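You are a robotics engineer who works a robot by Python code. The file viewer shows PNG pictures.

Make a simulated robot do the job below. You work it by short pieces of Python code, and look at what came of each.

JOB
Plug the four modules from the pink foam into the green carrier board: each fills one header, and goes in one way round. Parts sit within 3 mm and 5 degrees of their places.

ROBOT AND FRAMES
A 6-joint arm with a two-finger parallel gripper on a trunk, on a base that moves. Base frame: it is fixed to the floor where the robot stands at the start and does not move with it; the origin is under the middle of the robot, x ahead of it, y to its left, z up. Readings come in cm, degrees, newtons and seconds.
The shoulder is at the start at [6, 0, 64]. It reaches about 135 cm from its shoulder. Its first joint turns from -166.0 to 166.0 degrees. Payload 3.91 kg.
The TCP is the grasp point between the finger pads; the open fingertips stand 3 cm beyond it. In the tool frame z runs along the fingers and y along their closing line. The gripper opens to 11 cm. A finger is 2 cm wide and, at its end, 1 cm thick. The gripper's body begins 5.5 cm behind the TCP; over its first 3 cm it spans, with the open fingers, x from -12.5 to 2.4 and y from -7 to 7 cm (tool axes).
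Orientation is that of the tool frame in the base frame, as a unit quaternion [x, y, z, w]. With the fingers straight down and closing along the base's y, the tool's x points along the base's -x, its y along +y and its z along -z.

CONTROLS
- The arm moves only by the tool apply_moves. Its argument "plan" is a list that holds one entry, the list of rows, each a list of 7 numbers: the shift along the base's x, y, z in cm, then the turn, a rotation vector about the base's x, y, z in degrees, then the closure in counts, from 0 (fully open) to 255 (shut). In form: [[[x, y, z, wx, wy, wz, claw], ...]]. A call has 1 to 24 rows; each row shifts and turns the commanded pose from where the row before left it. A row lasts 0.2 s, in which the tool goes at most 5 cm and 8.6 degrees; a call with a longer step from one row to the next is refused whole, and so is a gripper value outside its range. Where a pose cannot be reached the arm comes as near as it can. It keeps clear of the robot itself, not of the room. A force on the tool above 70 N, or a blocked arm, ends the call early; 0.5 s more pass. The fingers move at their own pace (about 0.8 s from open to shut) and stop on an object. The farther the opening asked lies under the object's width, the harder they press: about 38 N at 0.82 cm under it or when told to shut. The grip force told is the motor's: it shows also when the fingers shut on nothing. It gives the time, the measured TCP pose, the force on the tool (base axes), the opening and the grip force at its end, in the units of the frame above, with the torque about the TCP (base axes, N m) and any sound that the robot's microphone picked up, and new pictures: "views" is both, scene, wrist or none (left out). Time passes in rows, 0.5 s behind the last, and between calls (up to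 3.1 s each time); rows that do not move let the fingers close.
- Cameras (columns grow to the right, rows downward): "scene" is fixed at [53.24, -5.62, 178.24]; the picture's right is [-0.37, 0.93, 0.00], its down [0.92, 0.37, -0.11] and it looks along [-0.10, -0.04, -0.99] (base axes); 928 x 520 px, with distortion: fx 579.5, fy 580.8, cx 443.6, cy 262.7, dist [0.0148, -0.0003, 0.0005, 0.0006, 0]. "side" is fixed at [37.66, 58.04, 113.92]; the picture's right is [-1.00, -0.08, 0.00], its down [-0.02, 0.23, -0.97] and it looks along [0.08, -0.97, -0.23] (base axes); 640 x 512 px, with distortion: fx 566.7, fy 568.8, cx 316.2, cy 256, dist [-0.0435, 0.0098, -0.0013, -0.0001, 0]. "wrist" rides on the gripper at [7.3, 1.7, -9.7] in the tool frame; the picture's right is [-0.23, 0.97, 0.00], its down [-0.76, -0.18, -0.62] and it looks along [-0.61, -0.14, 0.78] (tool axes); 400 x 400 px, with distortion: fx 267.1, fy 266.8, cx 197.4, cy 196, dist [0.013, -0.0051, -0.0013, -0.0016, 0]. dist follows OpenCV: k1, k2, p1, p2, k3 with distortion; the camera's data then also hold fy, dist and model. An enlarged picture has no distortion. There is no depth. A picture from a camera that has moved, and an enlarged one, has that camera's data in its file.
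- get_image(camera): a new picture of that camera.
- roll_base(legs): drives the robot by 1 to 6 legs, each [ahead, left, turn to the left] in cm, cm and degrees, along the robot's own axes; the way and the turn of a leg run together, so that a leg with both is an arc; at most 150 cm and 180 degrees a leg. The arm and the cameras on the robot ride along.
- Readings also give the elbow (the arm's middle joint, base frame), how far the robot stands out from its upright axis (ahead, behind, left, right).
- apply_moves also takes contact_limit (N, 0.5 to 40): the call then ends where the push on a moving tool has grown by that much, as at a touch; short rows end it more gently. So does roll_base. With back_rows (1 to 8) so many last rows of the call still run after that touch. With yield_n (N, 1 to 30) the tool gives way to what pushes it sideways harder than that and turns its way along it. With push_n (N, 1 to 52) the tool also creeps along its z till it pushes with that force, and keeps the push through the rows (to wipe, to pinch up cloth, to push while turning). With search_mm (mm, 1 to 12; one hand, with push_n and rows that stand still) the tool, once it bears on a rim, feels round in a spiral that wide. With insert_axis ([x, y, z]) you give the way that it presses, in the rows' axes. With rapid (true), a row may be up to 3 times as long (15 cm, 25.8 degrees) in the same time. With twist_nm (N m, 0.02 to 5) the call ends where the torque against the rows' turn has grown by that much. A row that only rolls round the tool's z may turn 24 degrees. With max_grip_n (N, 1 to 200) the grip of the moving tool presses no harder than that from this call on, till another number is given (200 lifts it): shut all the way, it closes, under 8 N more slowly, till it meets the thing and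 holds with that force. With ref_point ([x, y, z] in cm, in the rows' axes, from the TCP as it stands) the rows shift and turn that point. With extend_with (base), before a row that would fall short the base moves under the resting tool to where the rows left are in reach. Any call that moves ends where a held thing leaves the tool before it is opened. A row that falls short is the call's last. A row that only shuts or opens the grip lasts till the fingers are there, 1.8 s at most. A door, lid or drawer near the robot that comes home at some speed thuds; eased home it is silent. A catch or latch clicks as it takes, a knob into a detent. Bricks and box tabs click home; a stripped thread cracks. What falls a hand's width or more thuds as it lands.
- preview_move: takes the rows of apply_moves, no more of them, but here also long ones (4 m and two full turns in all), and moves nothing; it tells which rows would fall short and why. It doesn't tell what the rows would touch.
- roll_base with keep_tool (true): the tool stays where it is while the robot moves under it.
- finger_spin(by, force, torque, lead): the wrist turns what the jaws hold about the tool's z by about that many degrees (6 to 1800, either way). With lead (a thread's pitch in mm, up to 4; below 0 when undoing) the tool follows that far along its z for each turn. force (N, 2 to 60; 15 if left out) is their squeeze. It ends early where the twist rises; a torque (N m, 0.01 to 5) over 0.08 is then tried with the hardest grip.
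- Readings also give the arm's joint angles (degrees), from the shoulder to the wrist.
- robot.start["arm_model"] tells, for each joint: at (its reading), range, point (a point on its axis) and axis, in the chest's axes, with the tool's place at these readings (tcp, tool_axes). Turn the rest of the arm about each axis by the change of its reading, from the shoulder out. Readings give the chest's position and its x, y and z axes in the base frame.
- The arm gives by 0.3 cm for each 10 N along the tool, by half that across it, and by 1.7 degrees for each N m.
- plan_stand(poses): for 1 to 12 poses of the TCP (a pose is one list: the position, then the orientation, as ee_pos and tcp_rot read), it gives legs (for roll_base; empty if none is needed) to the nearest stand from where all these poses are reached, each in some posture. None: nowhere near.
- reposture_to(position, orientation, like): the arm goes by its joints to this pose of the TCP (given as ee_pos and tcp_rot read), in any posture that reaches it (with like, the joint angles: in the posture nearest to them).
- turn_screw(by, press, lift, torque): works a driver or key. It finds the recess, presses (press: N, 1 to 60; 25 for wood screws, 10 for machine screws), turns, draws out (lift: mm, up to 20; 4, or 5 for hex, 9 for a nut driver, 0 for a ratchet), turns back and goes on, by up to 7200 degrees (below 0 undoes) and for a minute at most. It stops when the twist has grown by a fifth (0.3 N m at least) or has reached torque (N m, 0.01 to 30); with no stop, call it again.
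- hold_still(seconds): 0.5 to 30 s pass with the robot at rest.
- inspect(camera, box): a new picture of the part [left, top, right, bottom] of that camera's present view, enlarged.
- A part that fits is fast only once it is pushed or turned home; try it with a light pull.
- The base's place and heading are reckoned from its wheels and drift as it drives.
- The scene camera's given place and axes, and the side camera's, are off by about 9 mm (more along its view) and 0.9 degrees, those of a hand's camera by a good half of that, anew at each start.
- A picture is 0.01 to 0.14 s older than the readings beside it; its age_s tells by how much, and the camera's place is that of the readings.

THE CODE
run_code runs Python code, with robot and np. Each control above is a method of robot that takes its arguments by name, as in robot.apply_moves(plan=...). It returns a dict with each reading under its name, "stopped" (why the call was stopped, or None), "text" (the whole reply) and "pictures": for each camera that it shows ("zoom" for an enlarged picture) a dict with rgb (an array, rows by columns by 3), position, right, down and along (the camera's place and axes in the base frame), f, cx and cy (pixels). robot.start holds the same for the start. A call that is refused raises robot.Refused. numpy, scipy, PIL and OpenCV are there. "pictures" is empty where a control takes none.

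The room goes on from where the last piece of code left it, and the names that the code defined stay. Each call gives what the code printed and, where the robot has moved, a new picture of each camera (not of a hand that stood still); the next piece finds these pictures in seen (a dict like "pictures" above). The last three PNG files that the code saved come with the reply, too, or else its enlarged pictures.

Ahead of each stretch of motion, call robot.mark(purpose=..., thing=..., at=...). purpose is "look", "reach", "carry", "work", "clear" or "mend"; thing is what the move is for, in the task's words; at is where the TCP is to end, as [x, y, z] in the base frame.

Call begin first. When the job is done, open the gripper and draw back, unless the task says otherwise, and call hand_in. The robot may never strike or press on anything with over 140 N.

Request:
begin()

```text
The code runs in /workdir/runs/start0.
t: 0.0
ee_pos: [41.92, -48.96, 105.96]
tcp_rot: [0.0, 1.0, 0.001, -0.001]
force: [0.5, -0.2, -0.2]
wrist_torque: [0.02, 0.04, 0.02]
gripper_width: 10.99
finger_force: 0.0
joint angles: [53.8, 1.0, 0.0, 90.3, 0.0, 88.7, -53.8]
elbow: [9.22, -4.46, 123.39]
robot x, y, heading: [-0.24, -0.01, -0.1]
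stands out: [54.7, 30.5, 30.5, 56.0]
chest position: [6.14, -0.16, 63.93]
chest axes: [[1.0, 0.0, -0.0022], [0.0, 1.0, 0.0017], [0.0022, -0.0017, 1.0]]
at 0 s; pictures: scene, wrist, side
```

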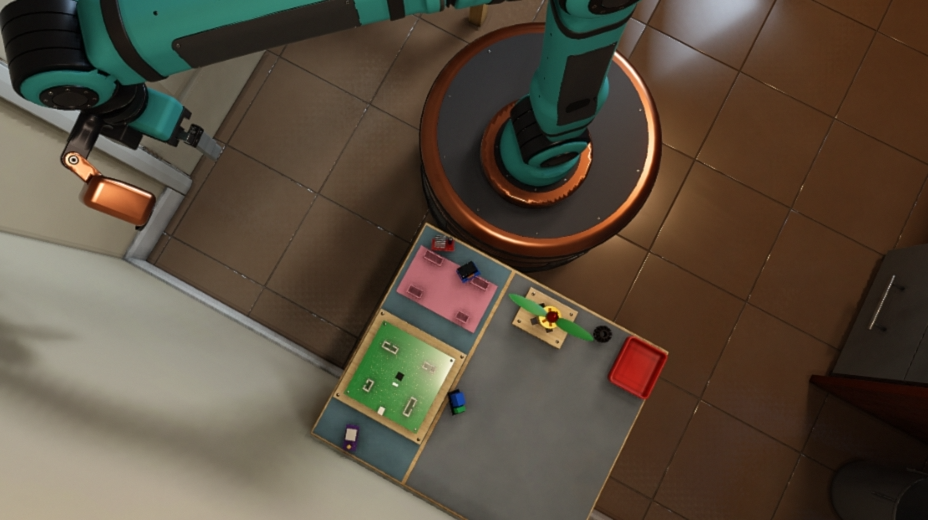

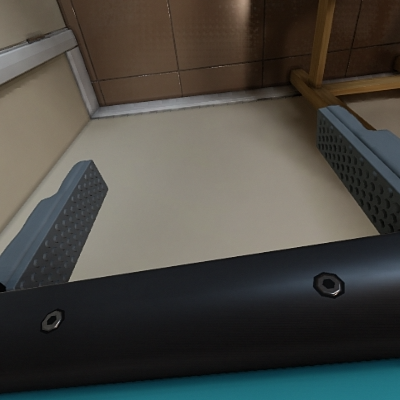

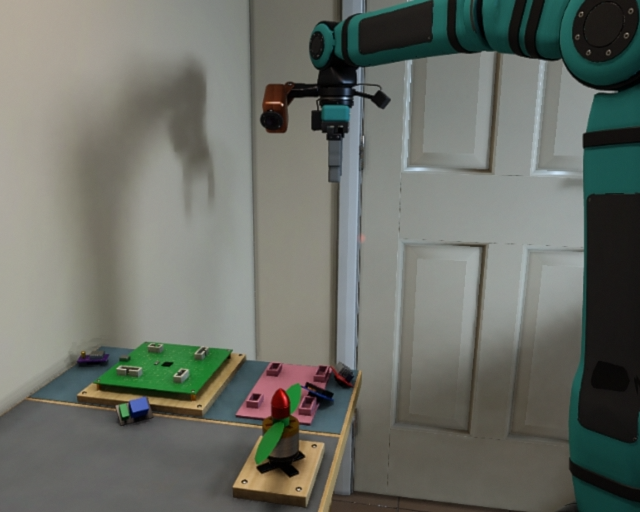

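```python
from PIL import Image
print(robot.start.keys())
print(robot.start['arm_model'])
for k,v in robot.start['pictures'].items():
    print(k,{a:b for a,b in v.items() if a!='rgb'})
r=robot.inspect(camera='scene',box=[385,215,525,345]); Image.fromarray(r['pictures']['zoom']['rgb']).save('a.png'); Z1=r['pictures']['zoom']
print(r['text'], {a:b for a,b in Z1.items() if a!='rgb'}, Z1['rgb'].shape)
r=robot.inspect(camera='scene',box=[325,305,485,465]); Image.fromarray(r['pictures']['zoom']['rgb']).save('b.png'); Z2=r['pictures']['zoom']
r=robot.inspect(camera='side',box=[230,345,370,435]); Image.fromarray(r['pictures']['zoom']['rgb']).save('c.png'); Z3=r['pictures']['zoom']
```

```text
dict_keys(['stopped', 'text', 't', 'ee_pos', 'tcp_rot', 'force', 'wrist_torque', 'gripper_width', 'finger_force', 'joint angles', 'elbow', 'robot x, y, heading', 'stands out', 'chest position', 'chest axes', 'pictures', 'arm_model'])
{'at': [53.8, 0.97, 0.0, 90.28, 0.03, 88.68, -53.82], 'range': [[-164.0, 164.0], [-84.0, 118.0], [0.0, 0.0], [2.0, 147.0], [-164.0, 164.0], [-115.0, 115.0], [-172.0, 172.0]], 'point': [[-0.11, 0.09, -14.93], [-0.14, 0.11, 0.07], [-0.01, -0.1, 17.85], [3.05, -4.32, 59.27], [13.44, -18.52, 63.57], [35.41, -48.54, 62.86], [35.43, -48.56, 55.86]], 'axis': [[0.0022, -0.0017, -1.0], [0.8069, 0.5906, 0.0008], [0.0, 0.0, 0.0], [0.8069, 0.5906, 0.0008], [0.5905, -0.8068, -0.019], [0.8069, 0.5906, 0.0013], [0.0035, -0.0026, -1.0]], 'slides': [False, False, False, False, False, False, False], 'tcp': [35.48, -48.6, 42.36], 'tool_axes': [[-1.0, -0.0003, -0.0035], [-0.0003, 1.0, -0.0026], [0.0035, -0.0026, -1.0]]}
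scene {'position': array([ 53.24,  -5.62, 178.24]), 'right': array([-0.374 ,  0.9274,  0.    ]), 'down': array([ 0.9221,  0.3718, -0.1075]), 'along': array([-0.0997, -0.0402, -0.9942]), 'f': 579.5, 'cx': 443.6, 'cy': 262.7, 'fy': 580.8, 'dist': array([ 0.0148, -0.0003,  0.0005,  0.0006,  0.    ]), 'model': 'radial', 'age_s': 0.032}
wrist {'position': array([ 34.8 , -47.36, 115.51]), 'right': array([2.281e-01, 9.736e-01, 8.000e-04]), 'down': array([ 0.7623, -0.1791,  0.622 ]), 'along': array([ 0.6058, -0.1413, -0.783 ]), 'f': 267.1, 'cx': 197.4, 'cy': 196.0, 'fy': 266.8, 'dist': array([ 0.013 , -0.0051, -0.0013, -0.0016,  0.    ]), 'model': 'radial', 'age_s': 0.035}
side {'position': array([ 37.66,  58.04, 113.92]), 'right': array([-0.9969, -0.0784,  0.    ]), 'down': array([-0.0184,  0.2342, -0.972 ]), 'along': array([ 0.0762, -0.969 , -0.235 ]), 'f': 566.7, 'cx': 316.2, 'cy': 256.0, 'fy': 568.8, 'dist': array([-0.0435,  0.0098, -0.0013, -0.0001,  0.    ]), 'model': 'radial', 'age_s': 0.021}
4.00 times; it has an f, cx and cy of its own {'position': array([ 53.24,  -5.62, 178.24]), 'right': array([-0.374 ,  0.9274,  0.    ]), 'down': array([ 0.9221,  0.3718, -0.1075]), 'along': array([-0.0997, -0.0402, -0.9942]), 'f': 2317.0, 'cx': 418.4, 'cy': 190.2, 'age_s': 0.032} (518, 928, 3)
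at 0 s; pictures: a.png, b.png, c.png
```

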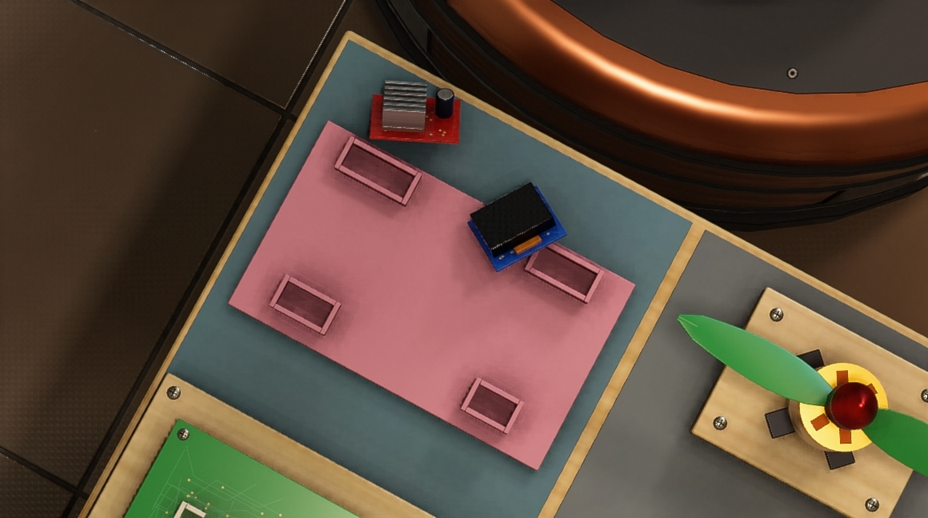

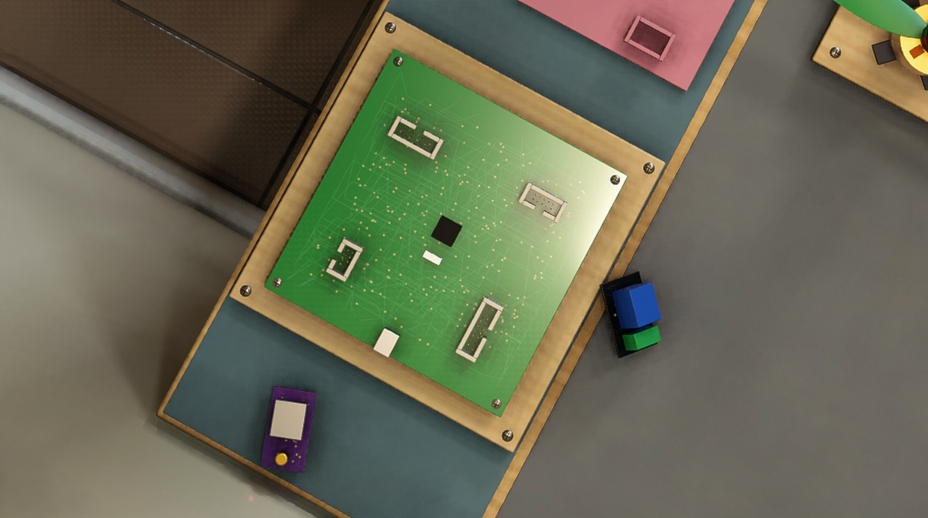

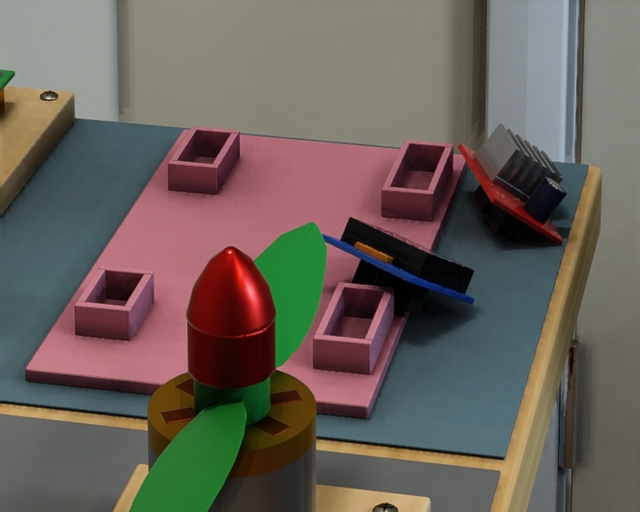

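```python
import cv2
def zoom(cam,cx,cy,h=None,name=None):
    W,H={'scene':(928,520),'side':(640,512),'wrist':(400,400)}[cam]
    if h is None: h=H/6
    w=h*W/H
    box=[int(round(cx-w/2)),int(round(cy-h/2)),int(round(cx+w/2)),int(round(cy+h/2))]
    r=robot.inspect(camera=cam,box=box); p=r['pictures']['zoom']
    if name: Image.fromarray(p['rgb']).save(name)
    return p
S={}
S['red']=zoom('scene',443,245,44,'a.png')
S['blue']=zoom('scene',468,271,44,'b.png')
S['relay']=zoom('scene',458,402,44,'c.png')
print([ (k,v['f'],v['rgb'].shape) for k,v in S.items()])
```

```text
[('red', 6849.8, (518, 928, 3)), ('blue', 6836.7, (518, 928, 3)), ('relay', 6862.8, (518, 928, 3))]
at 0 s; pictures: a.png, b.png, c.png
```

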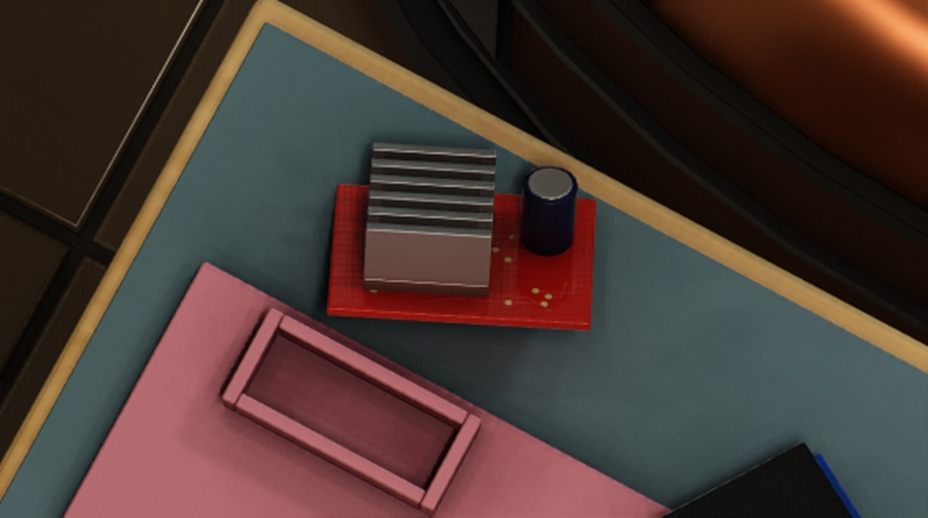

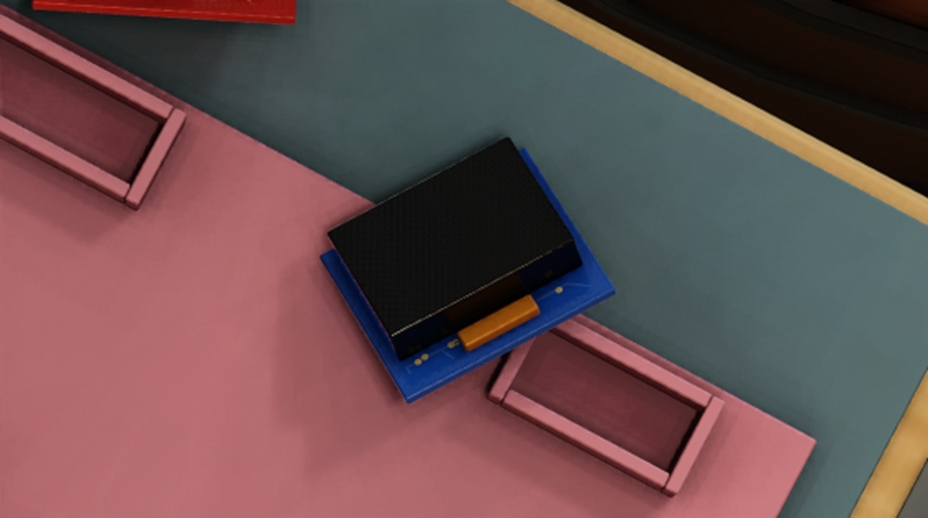

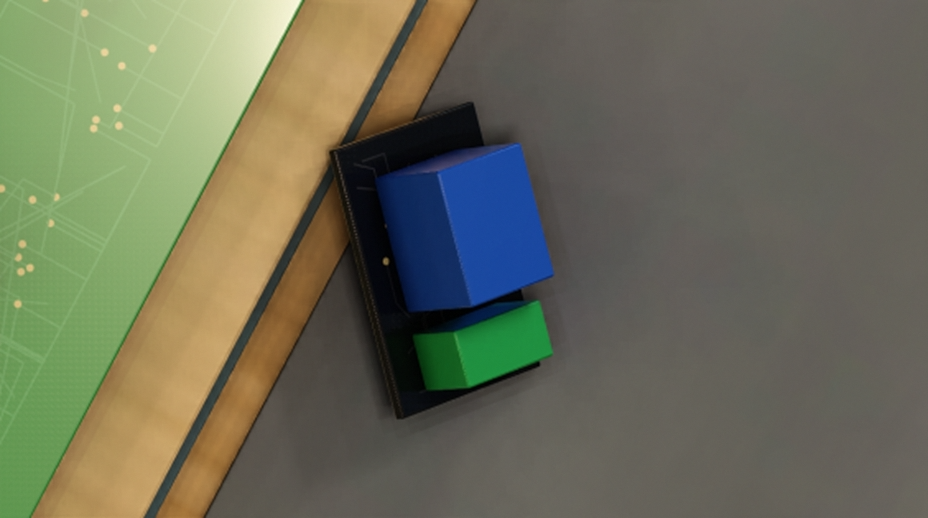

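```python
S['purple']=zoom('scene',351,437,44,'a.png')
D={}
D['purple']=zoom('side',93,357,44,'b.png')
D['relay']=zoom('side',133,411,48,'c.png')
```

```text
at 0 s; pictures: a.png, b.png, c.png
```

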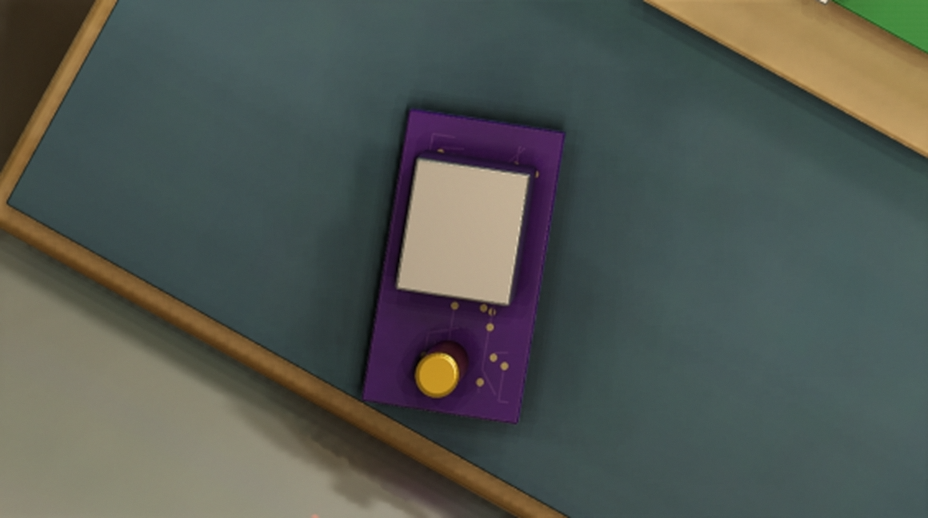

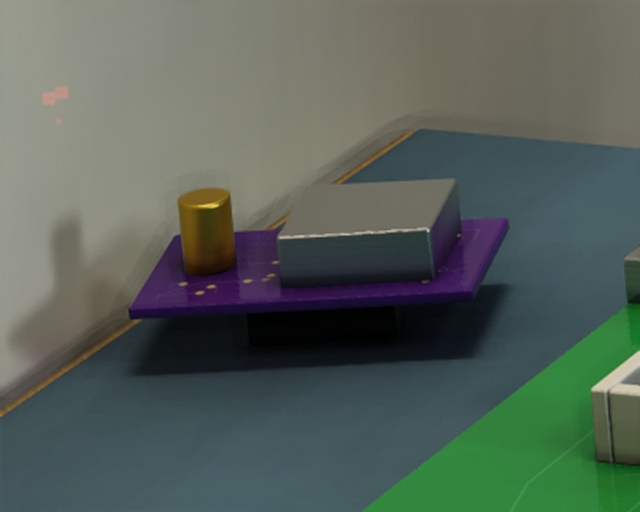

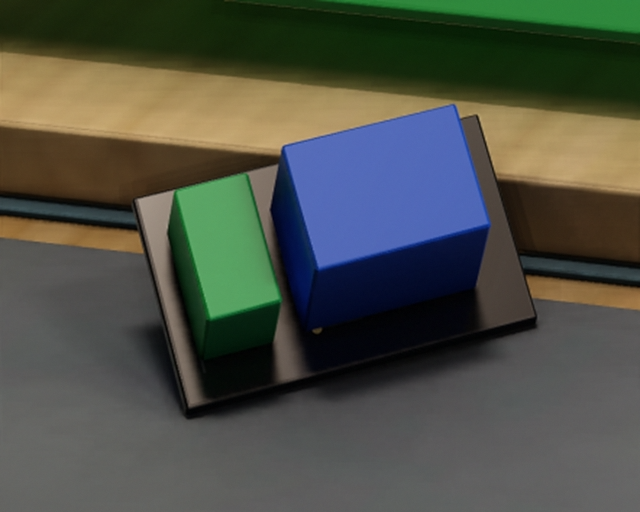

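```python
D['red']=zoom('side',344,375,44,'a.png')
D['blue']=zoom('side',318,393,44,'b.png')
D['board']=zoom('side',163,372,120,'c.png')
```

```text
at 0 s; pictures: a.png, b.png, c.png
```

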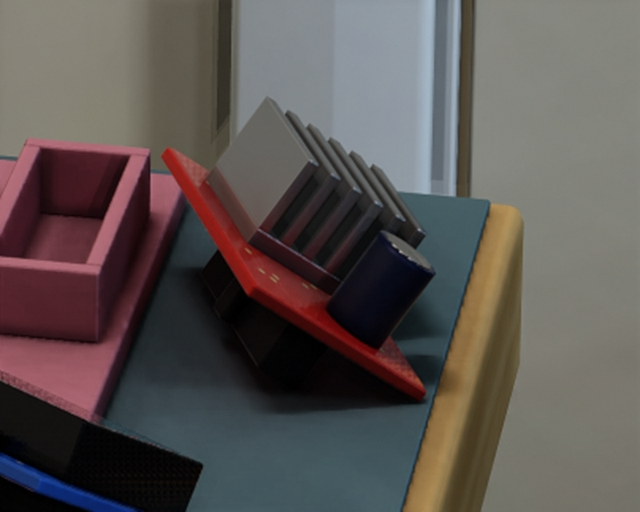

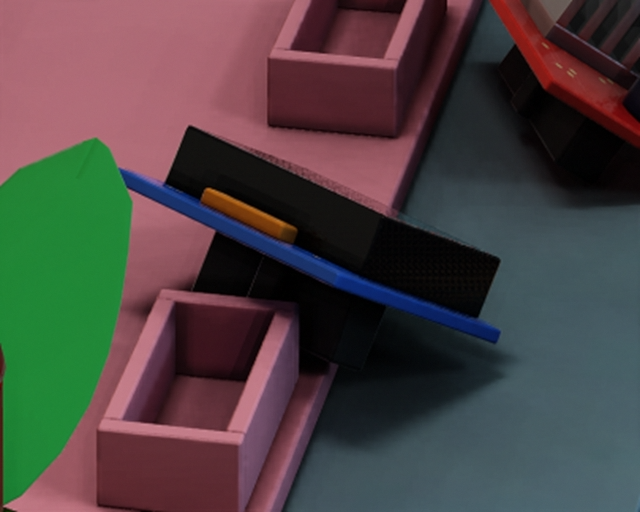

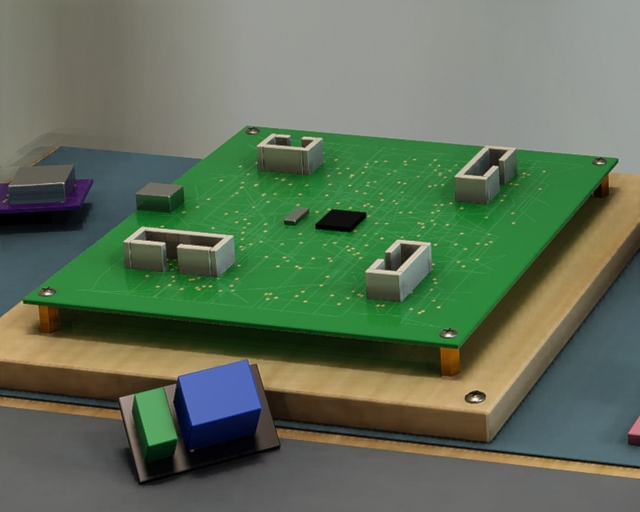

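```python
S['hA']=zoom('scene',390,347,30)
S['hB']=zoom('scene',429,367,30)
S['hC']=zoom('scene',369,385,30)
S['hD']=zoom('scene',410,407,30)
def crop(p,w=518):
    a=p['rgb']; x=(a.shape[1]-w)//2
    return a[:,x:x+w]
Image.fromarray(np.hstack([crop(S['hA']),crop(S['hB'])])).save('a.png')
Image.fromarray(np.hstack([crop(S['hC']),crop(S['hD'])])).save('b.png')
p=zoom('side',325,130,200,'c.png'); D['grip']=p
print([(k,v['f'],v['cx'],v['cy']) for k,v in S.items()])
```

```text
[('red', 6849.8, 471.3, 468.1), ('blue', 6836.7, 176.1, 161.3), ('relay', 6862.8, 293.6, -1384.5), ('purple', 6862.8, 1558.9, -1796.3), ('hA', 8896.2, 1286.3, -1031.1), ('hB', 8896.2, 687.9, -1337.1), ('hC', 8896.2, 1608.9, -1612.3), ('hD', 8896.2, 979.1, -1947.6)]
at 0 s; pictures: a.png, b.png, c.png
```

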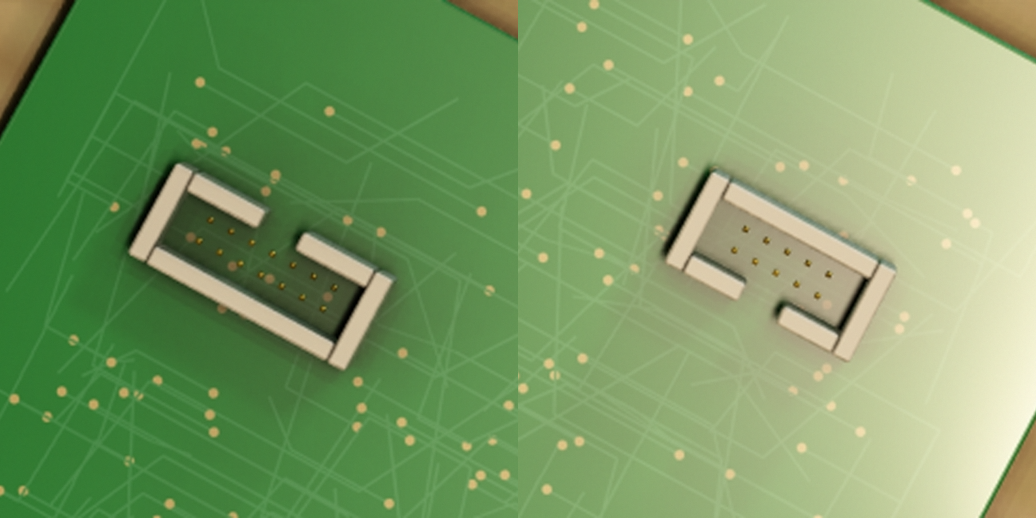

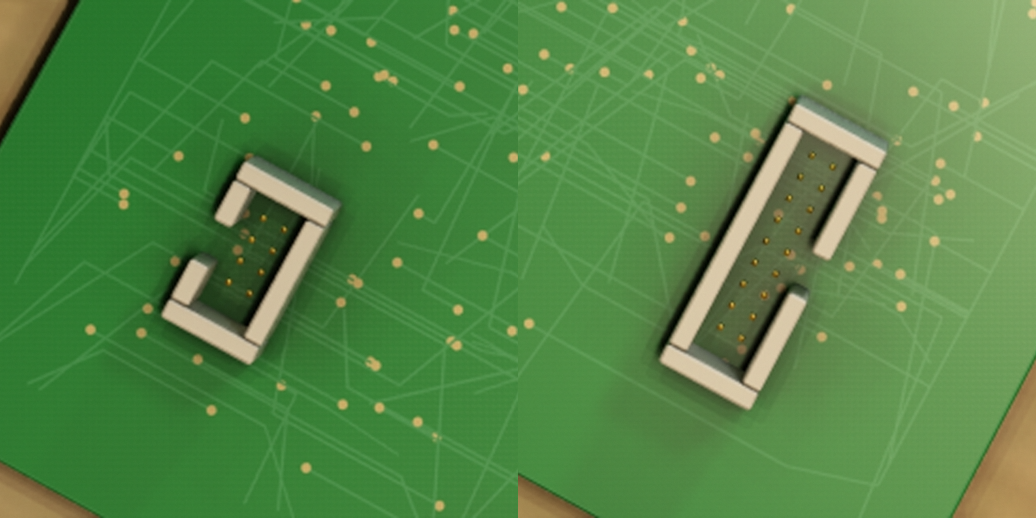

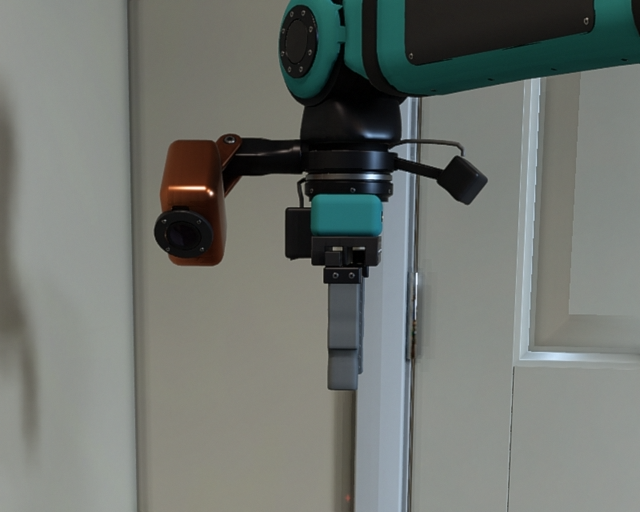

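```python
D['b1']=zoom('side',128,378,72,'a.png')
D['b2']=zoom('side',200,380,72,'b.png')
D['b3']=zoom('side',188,352,90,'c.png')
```

```text
at 0 s; pictures: a.png, b.png, c.png
```

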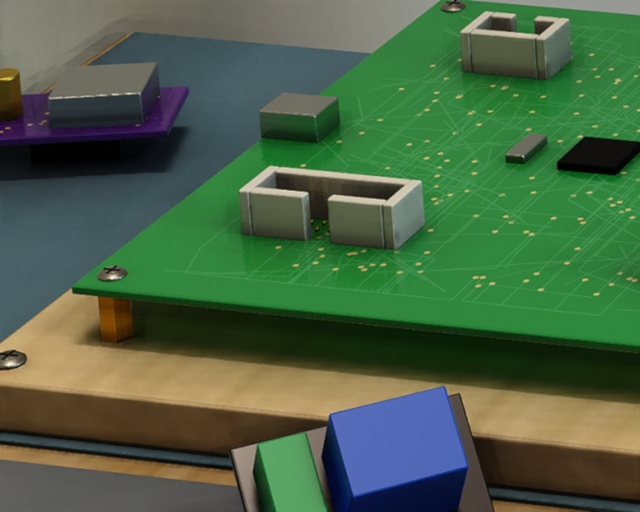

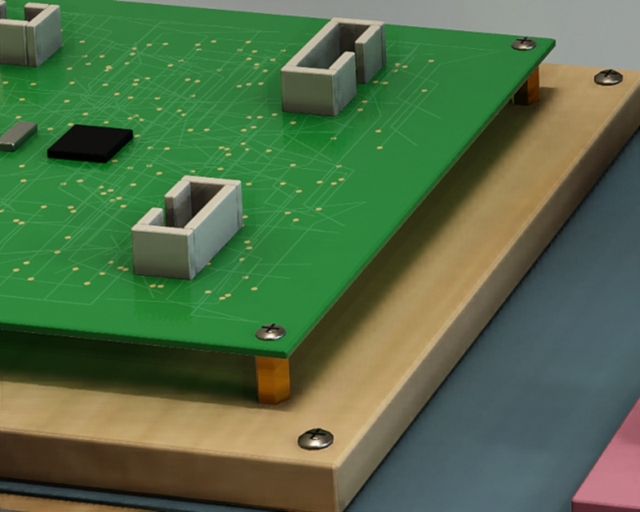

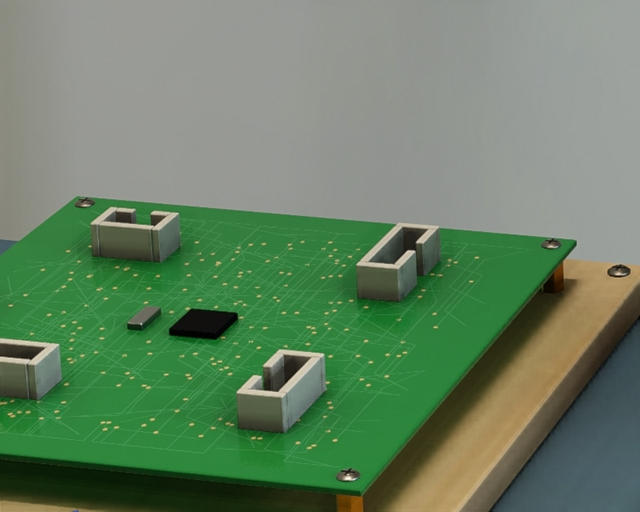

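```python
def avgzoom(cam,cx,cy,h,n=6):
    ps=[zoom(cam,cx,cy,h) for i in range(n)]
    p=dict(ps[0]); p['rgb']=np.mean([q['rgb'].astype(float) for q in ps],axis=0); return p
def bright(a,g=0.45,top=90):
    return (np.clip(a.astype(float)/top,0,1)**g*255).astype(np.uint8)
for n,k,c in [('a.png','red',(342,378)),('b.png','blue',(318,396)),('c.png','purple',(93,360))]:
    p=avgzoom('side',c[0],c[1],30,4); D[k+'2']=p
    Image.fromarray(bright(p['rgb'],0.7,60)).save(n)
```

```text
at 0 s; pictures: a.png, b.png, c.png
```

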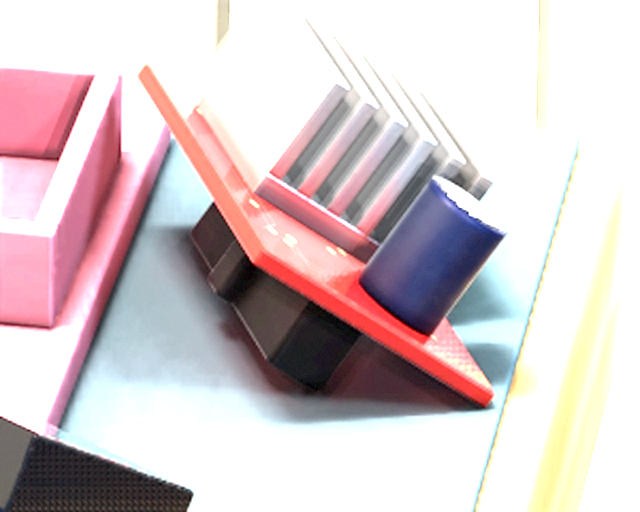

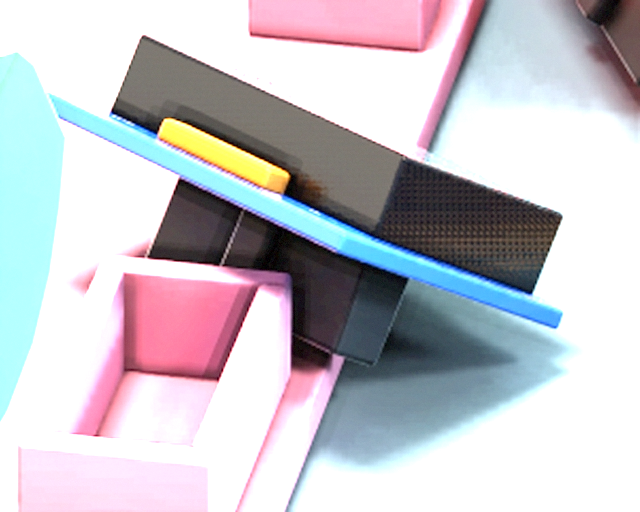

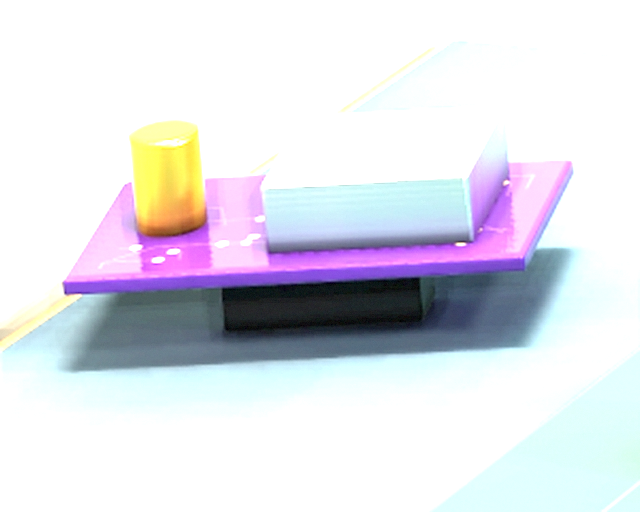

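```python
S['fing']=zoom('scene',198,140,70,'a.png')
D['fing']=zoom('side',335,158,72,'b.png')
S['bc']=zoom('scene',402,377,136,'c.png')
```

```text
at 0 s; pictures: a.png, b.png, c.png
```

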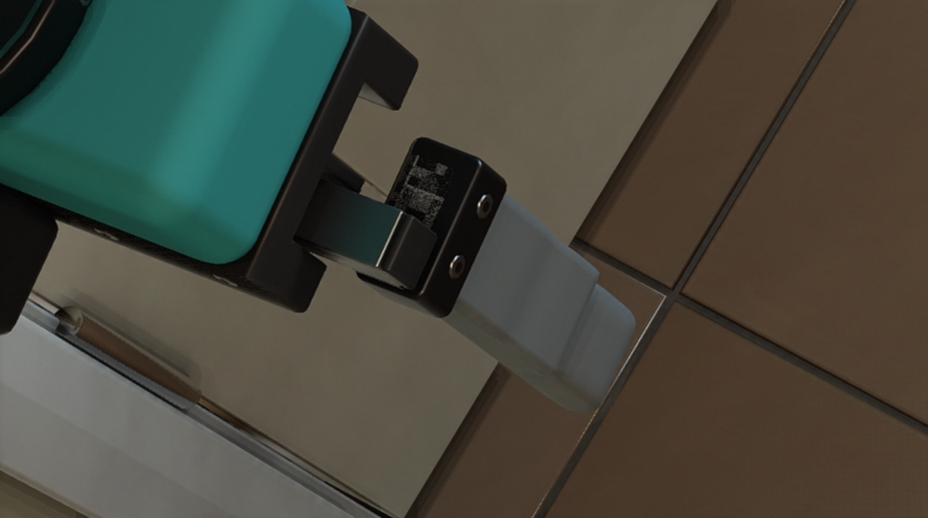

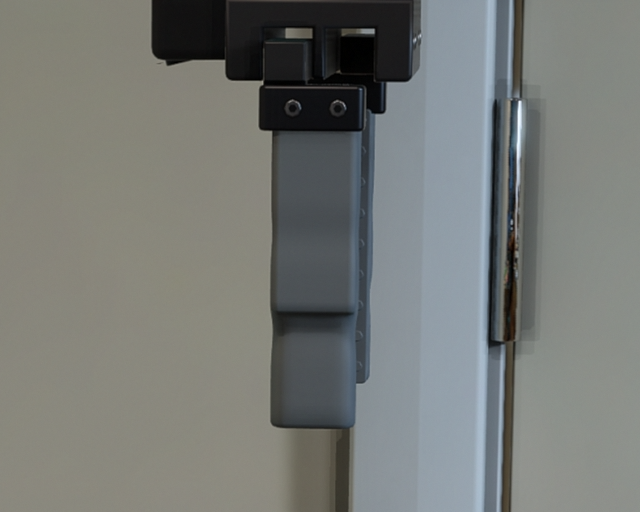

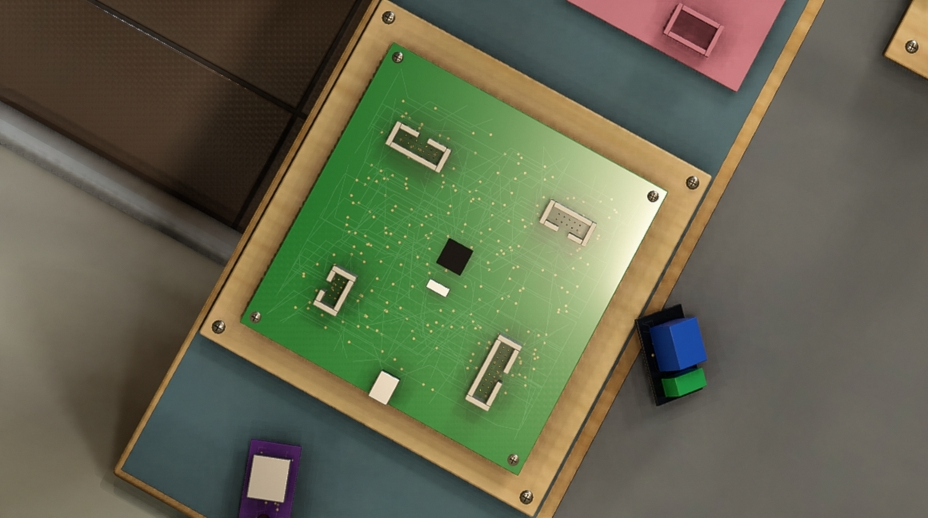

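```python
from scipy.spatial.transform import Rotation as Rot
from scipy.optimize import least_squares
np.set_printoptions(precision=2,suppress=True,linewidth=160)
def nrm(p,uv): return np.array([(uv[0]-p['cx'])/p['f'],(uv[1]-p['cy'])/p['f']])
def camR(p):
    M=np.array([p['right'],p['down'],p['along']]).T
    u,s,vt=np.linalg.svd(M); return u@vt
C0={k:(np.array(robot.start['pictures'][k]['position'],float),camR(robot.start['pictures'][k])) for k in ['scene','side']}
pts={}
def add(n,ps,us,pd,ud): pts[n]=(nrm(ps,us),nrm(pd,ud))
add('s1',S['bc'],(398,57),D['b2'],(523,42)); add('s2',S['bc'],(653,196),D['b2'],(270,329))
add('s3',S['bc'],(513,459),D['b1'],(112,270)); add('s4',S['bc'],(255,317),D['b3'],(85,200))
add('w1',S['bc'],(389,17),D['b2'],(608,75)); add('w2',S['bc'],(692,182),D['b2'],(315,436)); add('w3',S['bc'],(526,496),D['b1'],(8,356))
H={'D':([(278,101),(367,150),(233,410),(142,359)],'b1',[(422,180),(391,202),(240,189),(274,168)]),
   'B':([(196,169),(378,268),(329,361),(148,262)],'b2',[(241,180),(188,235),(133,230),(185,176)]),
   'A':([(180,162),(395,277),(343,371),(128,253)],'b2',[(384,22),(334,71),(282,68),(335,18)]),
   'C':([(248,160),(338,208),(252,364),(162,314)],'b1',[(570,17),(545,37),(461,31),(487,12)])}
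for k,(a,d,b) in H.items():
    for i in range(4): add(k+str(i),S['h'+k],(a[i][0]+205,a[i][1]),D[d],b[i])
for i,(a,b) in enumerate(zip([(410,110),(565,133),(518,423),(363,400)],[(509,219),(472,292),(130,310),(176,235)])): add('pu%d'%i,S['purple'],a,D['purple'],b)
for i,(a,b) in enumerate(zip([(417,157),(530,174),(509,305),(397,288)],[(458,179),(430,230),(278,236),(311,184)])): add('pt%d'%i,S['purple'],a,D['purple'],b)
for i,(a,b) in enumerate(zip([(331,151),(472,102),(540,365),(399,418)],[(477,116),(536,319),(186,409),(133,200)])): add('re%d'%i,S['relay'],a,D['relay'],b)
for i,(a,b) in enumerate(zip([(438,171),(519,143),(553,276),(472,307)],[(454,104),(488,224),(318,267),(283,146)])): add('rt%d'%i,S['relay'],a,D['relay'],b)
for i,(a,b) in enumerate(zip([(596,200),(590,325),(329,311)],[(426,391),(254,288),(168,148)])): add('rd%d'%i,S['red'],a,D['red'],b)
add('hs0',S['red'],(492,231),D['red'],(314,162)); add('hs1',S['red'],(368,225),D['red'],(269,97)); add('hs2',S['red'],(496,150),D['red'],(425,235))
add('cap',S['red'],(549,183),D['red'],(408,252))
for i,(a,b) in enumerate(zip([(614,291),(526,148)],[(337,272),(500,332)])): add('bl%d'%i,S['blue'],a,D['blue'],b)
for i,(a,b) in enumerate(zip([(392,336),(573,240),(508,137)],[(190,126),(385,214),(500,258)])): add('bt%d'%i,S['blue'],a,D['blue'],b)
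add('f1',Z1,(635,286),Z3,(368,407)); add('f2',Z1,(538,469),Z3,(26,370))
add('g1',S['fing'],(485,206),D['fing'],(338,107)); add('g2',S['fing'],(457,266),D['fing'],(292,107))
add('tip',S['fing'],(617,367),D['fing'],(312,427))
add('prop',Z1,(853,405),Z3,(231,247))
def cams(x):
    return {k:(C0[k][0]+x[6*i:6*i+3],Rot.from_rotvec(np.radians(x[6*i+3:6*i+6])).as_matrix()@C0[k][1]) for i,k in enumerate(['scene','side'])}
def tri(rays):
    A=np.zeros((3,3));b=np.zeros(3)
    for o,d in rays:
        d=d/np.linalg.norm(d);M=np.eye(3)-np.outer(d,d);A+=M;b+=M@o
    return np.linalg.solve(A,b)
def pr(c,P):
    q=(np.asarray(P)-c[0])@c[1]; return q[...,:2]/q[...,2:]
def tri2(C,a,b): return tri([(C['scene'][0],C['scene'][1]@np.r_[a,1]),(C['side'][0],C['side'][1]@np.r_[b,1])])
R0=Rot.from_quat(robot.start['tcp_rot']).as_matrix(); tip0=np.array(robot.start['ee_pos'])+R0@np.array([0,6.45,2.95])
def res(x):
    C=cams(x); r=[]; P={}
    for n,(a,b) in pts.items():
        if n=='prop': continue
        P[n]=tri2(C,a,b); r+=list((pr(C['scene'],P[n])-a)/3e-4)+list((pr(C['side'],P[n])-b)/3e-4)
    z=np.array([P[k+str(i)][2] for k in 'ABCD' for i in range(4)]); r+=list((z-z.mean())/0.03)
    z=np.array([P['s%d'%i][2] for i in range(1,5)]); r+=list((z-z.mean())/0.03)
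    r+=list((P['tip']-tip0)/0.1)
    r+=list(x/np.array([.6,.6,.9,.55,.55,.55,.6,.9,.6,.55,.55,.55]))
    return np.array(r)
sol=least_squares(res,np.zeros(12),loss='soft_l1'); CC=cams(sol.x); print(sol.x,sol.cost)
P={n:tri2(CC,*v) for n,v in pts.items()}
for n in P: print(n,P[n],(pr(CC['side'],P[n])-pts[n][1])*3400)
```

```text
[-0.21 -0.78  0.82  0.28  0.73 -0.45 -0.28 -0.21  0.2   0.11  0.46 -0.06] 27.53013293919312
s1 [ 55.14 -15.08  82.37] [ 0.48 -0.03]
s2 [56.62 -2.64 82.38] [ 0.29 -0.01]
s3 [69.07 -4.13 82.37] [1.22 0.01]
s4 [ 67.6  -16.59  82.39] [0.26 0.  ]
w1 [ 53.69 -16.22  81.23] [ 0.34 -0.02]
w2 [55.49 -1.23 81.21] [ 0.63 -0.03]
w3 [70.51 -3.01 81.22] [2.14 0.02]
D0 [64.36 -6.62 83.15] [ 0.34 -0.  ]
D1 [64.5  -5.55 83.22] [ 1.18 -0.01]
D2 [67.47 -5.88 83.18] [-0.63 -0.01]
D3 [67.33 -6.97 83.1 ] [-1.53 -0.01]
B0 [58.3  -6.66 83.17] [ 0.45 -0.02]
B1 [58.57 -4.47 83.15] [ 1.02 -0.03]
B2 [59.63 -4.61 83.12] [-0.82  0.02]
B3 [59.38 -6.78 83.15] [-0.32  0.01]
A0 [ 57.64 -13.98  83.16] [ 0.5  -0.02]
A1 [ 57.92 -11.39  83.24] [ 0.39 -0.01]
A2 [ 59.01 -11.54  83.18] [-1.12  0.04]
A3 [ 58.7  -14.14  83.13] [-0.97  0.03]
C0 [ 64.25 -14.19  83.2 ] [ 0.09 -0.  ]
C1 [ 64.37 -13.11  83.22] [ 0.48 -0.  ]
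C2 [ 66.18 -13.35  83.17] [-0.4 -0. ]
C3 [ 66.06 -14.44  83.13] [-0.38 -0.  ]
pu0 [ 72.62 -14.89  81.04] [-0.27 -0.01]
pu1 [ 72.13 -12.76  81.03] [-0.04 -0.  ]
pu2 [ 75.98 -11.87  81.03] [-0.02 -0.  ]
pu3 [ 76.46 -13.98  81.06] [-0.23 -0.01]
pt0 [ 73.03 -14.49  81.73] [-0.09 -0.  ]
pt1 [ 72.68 -12.95  81.73] [0.11 0.  ]
pt2 [ 74.4  -12.55  81.76] [-0.09 -0.  ]
pt3 [ 74.73 -14.07  81.77] [-0.83 -0.03]
re0 [61.81 -1.42 81.75] [-0.51  0.01]
re1 [60.59  0.27 80.23] [-0.09  0.  ]
re2 [63.63  2.48 80.25] [ 0.35 -0.01]
re3 [64.85  0.79 81.75] [-0.01  0.  ]
rt0 [61.45  0.01 82.67] [ 0.37 -0.01]
rt1 [60.76  0.98 81.77] [ 0.34 -0.01]
rt2 [62.26  2.07 81.78] [-0.96  0.02]
rt3 [62.97  1.11 82.66] [-0.8   0.01]
rd0 [37.5  -9.59 80.3 ] [-0.01  0.  ]
rd1 [39.45 -8.96 81.79] [ 0.04 -0.  ]
rd2 [ 40.63 -12.52  81.81] [-0.78  0.1 ]
hs0 [ 38.83 -10.73  82.53] [ 0.84 -0.12]
hs1 [ 39.41 -12.4   82.56] [ 0.93 -0.13]
hs2 [ 37.55 -11.16  81.48] [ 0.52 -0.07]
cap [ 37.74 -10.26  81.68] [ 0.24 -0.03]
bl0 [41.48 -3.29 82.28] [-0.63  0.08]
bl1 [39.83 -5.18 80.69] [ 0.18 -0.02]
bt0 [43.27 -6.   82.53] [-0.43  0.05]
bt1 [41.04 -4.11 82.55] [-0.92  0.11]
bt2 [39.87 -5.49 81.39] [-0.22  0.03]
f1 [42.25  0.27 80.5 ] [-1.75  0.2 ]
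f2 [51.05 -0.78 80.49] [ 1.11 -0.09]
g1 [ 41.39 -41.87 110.84] [-0.19  0.04]
g2 [ 42.49 -41.88 110.83] [ 0.31 -0.06]
tip [ 41.93 -42.49 103.01] [-0.13  0.02]
prop [44.4   9.17 89.24] [-3.11  0.3 ]
at 0 s; pictures: none, as the robot has not moved
```

```python
S['wall']=zoom('scene',250,330,170,'a.png')
S['hand']=zoom('scene',120,150,170,'b.png')
D['wall']=zoom('side',70,365,110,'c.png')
```

```text
Traceback (most recent call last):
  File "code10", line 3, in <module>
    S['hand']=zoom('scene',120,150,170,'b.png')
              ~~~~^^^^^^^^^^^^^^^^^^^^^^^^^^^^^
  File "code2", line 8, in zoom
    r=robot.inspect(camera=cam,box=box); p=r['pictures']['zoom']
Refused: -32 is not a number from 0 to 928
at 0 s; pictures: a.png
```

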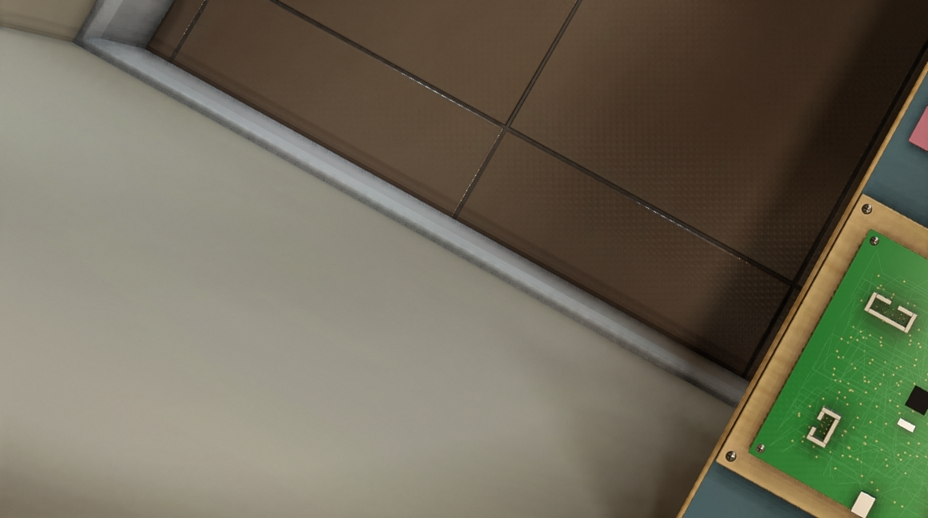

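```python
S['hand']=zoom('scene',155,150,170,'a.png')
D['wall']=zoom('side',70,365,110,'b.png')
D['room']=zoom('side',200,250,300,'c.png')
def ray(cam,p,uv):
    c=CC[cam]; return c[0],c[1]@np.r_[nrm(p,uv),1]
def onz(cam,p,uv,z):
    o,d=ray(cam,p,uv); return o+d*(z-o[2])/d[2]
for uv in [(147,48),(455,217),(745,378)]: print('floor',onz('scene',S['wall'],uv,0))
for z in [8,10,12]:
    print(z,[onz('scene',S['wall'],uv,z) for uv in [(75,41),(735,405)]])
print('table far edge',onz('scene',S['purple'],(0,225),80),onz('scene',S['purple'],(530,518),80))
```

```text
floor [ 65.93 -98.28   0.  ]
floor [ 70.14 -62.48   0.  ]
floor [ 74.19 -29.32   0.  ]
8 [array([  67.29, -100.91,    8.  ]), array([ 75.92, -28.2 ,   8.  ])]
10 [array([ 67.12, -99.81,  10.  ]), array([ 75.66, -27.95,  10.  ])]
12 [array([ 66.95, -98.7 ,  12.  ]), array([ 75.39, -27.69,  12.  ])]
table far edge [ 76.38 -19.71  80.  ] [ 77.35 -11.28  80.  ]
at 0 s; pictures: a.png, b.png, c.png
```

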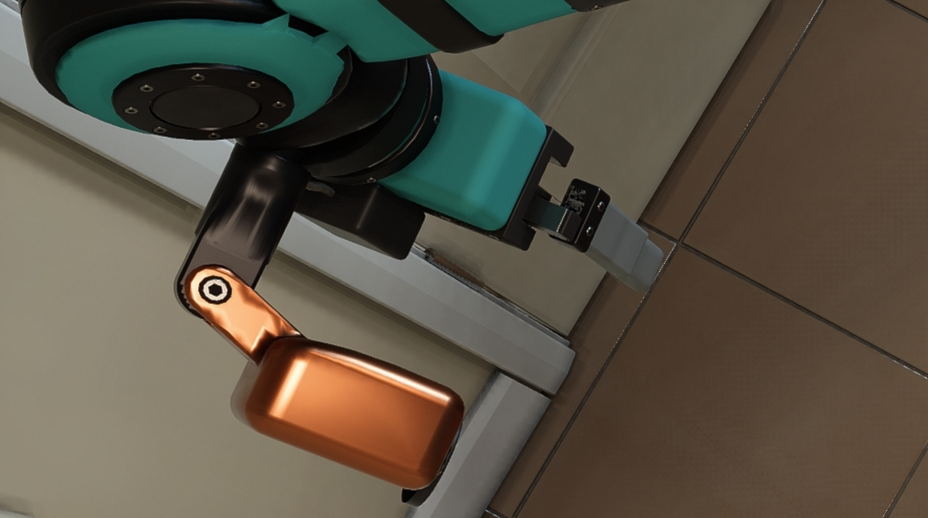

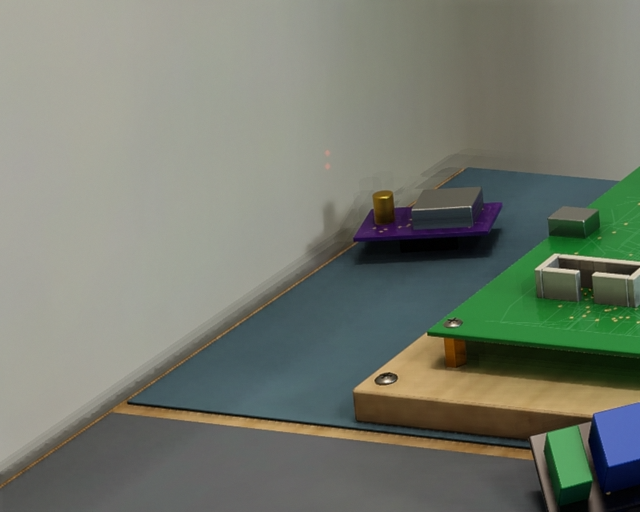

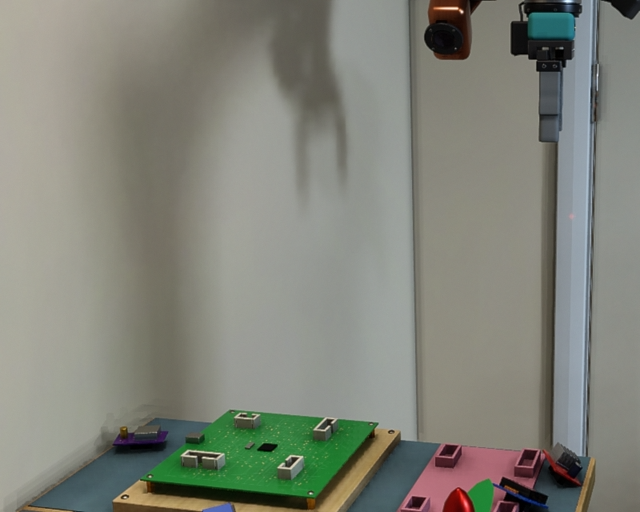

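```python
T0=np.array(robot.start['ee_pos'])
def totool(p): return R0.T@(p-T0)
print('hinge',totool(tri2(CC,nrm(S['hand'],(214,289)),nrm(D['grip'],(230,140)))))
def topx(cam,p,Pw):
    return pr(CC[cam],Pw)*p['f']+np.array([p['cx'],p['cy']])
def boxpts(lo,hi): return np.array([[x,y,z] for x in (lo[0],hi[0]) for y in (lo[1],hi[1]) for z in (lo[2],hi[2])],float)
EDG=[(0,1),(2,3),(4,5),(6,7),(0,2),(1,3),(4,6),(5,7),(0,4),(1,5),(2,6),(3,7)]
def drawbox(img,uv,col=(255,255,0)):
    for a,b in EDG: cv2.line(img,tuple((uv[a]*16).round().astype(int)),tuple((uv[b]*16).round().astype(int)),col,1,cv2.LINE_AA,4)
def overlay(cam,p,boxes,br=None):
    img=np.ascontiguousarray(p['rgb'].astype(np.uint8) if br is None else bright(p['rgb'],*br)).copy()
    for b in boxes: drawbox(img,topx(cam,p,b))
    return img
HAND={'orange':([-12.5,1.2,-14.0],[-8.6,5.5,-5.6]),'body':([-2.4,-5,-10.5],[2.4,5,-5.5]),'cam':([6.8,0.2,-13.2],[10.3,3.2,-9.4])}
bx=[boxpts(*v)@R0.T+T0 for v in HAND.values()]
Image.fromarray(overlay('scene',S['hand'],bx)).save('a.png'); Image.fromarray(overlay('side',D['grip'],bx)).save('b.png')
p=zoom('side',380,97,50,'c.png'); D['cam']=p
# module frames
def frame(o,ex,ey):
    ex=ex/np.linalg.norm(ex); ey=ey-ex*(ex@ey); ey/=np.linalg.norm(ey); return o,np.array([ex,ey,np.cross(ex,ey)]).T
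M={}
M['red']=frame((P['rd0']+P['rd2'])/2,P['rd2']-P['rd1'],P['rd1']-P['rd0'])
M['relay']=frame(sum(P['re%d'%i] for i in range(4))/4,P['re0']-P['re3']+P['re1']-P['re2'],P['re0']-P['re1']+P['re3']-P['re2'])
M['purple']=frame(sum(P['pu%d'%i] for i in range(4))/4,P['pu0']-P['pu3']+P['pu1']-P['pu2'],P['pu0']-P['pu1']+P['pu3']-P['pu2'])
o,Rb=frame(P['bl0'],P['bt0']-P['bt1'],P['bl0']-P['bl1']+P['bt1']-P['bt2'])
def onplane(cam,p,uv,o,n):
    a,d=ray(cam,p,uv); return a+d*((o-a)@n)/(d@n)
P['bl2']=onplane('scene',S['blue'],(408,400),o,Rb[:,2]); P['bl3']=onplane('scene',S['blue'],(320,257),o,Rb[:,2])
M['blue']=(sum(P['bl%d'%i] for i in range(4))/4,Rb)
for k,ns in [('red',['rd','hs','cap']),('relay',['re','rt']),('purple',['pu','pt']),('blue',['bl','bt'])]:
    o,Rm=M[k]; print(k,o,'\n',Rm,'tilt',np.degrees(np.arccos(Rm[2,2])))
    for n in P:
        if any(n.startswith(s) for s in ns): print('  ',n,Rm.T@(P[n]-o))
o,Rm=M['relay']
for a,b in [((456,334),(248,175)),((537,300),(279,301)),((552,354),(206,319)),((470,388),(176,190))]: print('term',Rm.T@(tri2(CC,nrm(S['relay'],a),nrm(D['relay'],b))-o))
```

```text
hinge [ -8.49   0.83 -14.01]
red [ 39.06 -11.05  81.06] 
 [[ 0.31  0.77 -0.56]
 [-0.95  0.26 -0.18]
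 [ 0.01  0.59  0.81]] tilt 35.90715340709503
   rd0 [-1.88 -1.27 -0.  ]
   rd1 [-1.86  1.27  0.  ]
   rd2 [1.88 1.27 0.  ]
   hs0 [-0.37  0.77  1.27]
   hs1 [1.4  0.8  1.27]
   hs2 [-0.37 -0.94  1.21]
   cap [-1.16 -0.44  1.11]
relay [62.72  0.53 81.  ] 
 [[-0.81  0.47 -0.35]
 [-0.59 -0.66  0.47]
 [-0.    0.59  0.81]] tilt 35.93026831287287
   re0 [1.88 1.29 0.01]
   re1 [ 1.88 -1.29 -0.01]
   re2 [-1.88 -1.28  0.01]
   re3 [-1.88  1.28 -0.01]
   rt0 [1.32 0.72 1.55]
   rt1 [ 1.32 -0.77  1.52]
   rt2 [-0.53 -0.77  1.52]
   rt3 [-0.55  0.72  1.54]
purple [ 74.3  -13.37  81.04] 
 [[-0.97  0.23 -0.  ]
 [-0.23 -0.97  0.01]
 [-0.    0.01  1.  ]] tilt 0.5386809632490321
   pu0 [ 1.98  1.09 -0.  ]
   pu1 [ 1.97 -1.09  0.  ]
   pu2 [-1.98 -1.08 -0.  ]
   pu3 [-1.97  1.08  0.  ]
   pt0 [1.48 0.81 0.68]
   pt1 [ 1.48 -0.77  0.7 ]
   pt2 [-0.29 -0.78  0.73]
   pt3 [-0.27  0.79  0.72]
blue [41.94 -5.33 81.47] 
 [[ 0.76  0.55 -0.34]
 [-0.65  0.64 -0.41]
 [-0.01  0.54  0.84]] tilt 32.56889999224489
   bl0 [-1.67  1.49 -0.  ]
   bl1 [-1.69 -1.48  0.  ]
   bt0 [1.45 0.87 0.71]
   bt1 [-1.48  0.87  0.71]
   bt2 [-1.47 -1.28  0.71]
   bl2 [ 1.67  1.49 -0.  ]
   bl3 [ 1.69 -1.49 -0.  ]
term [-0.88  0.73  1.04]
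term [-0.87 -0.79  0.98]
term [-1.64 -0.79  1.  ]
term [-1.64  0.75  1.06]
at 0 s; pictures: a.png, b.png, c.png
```

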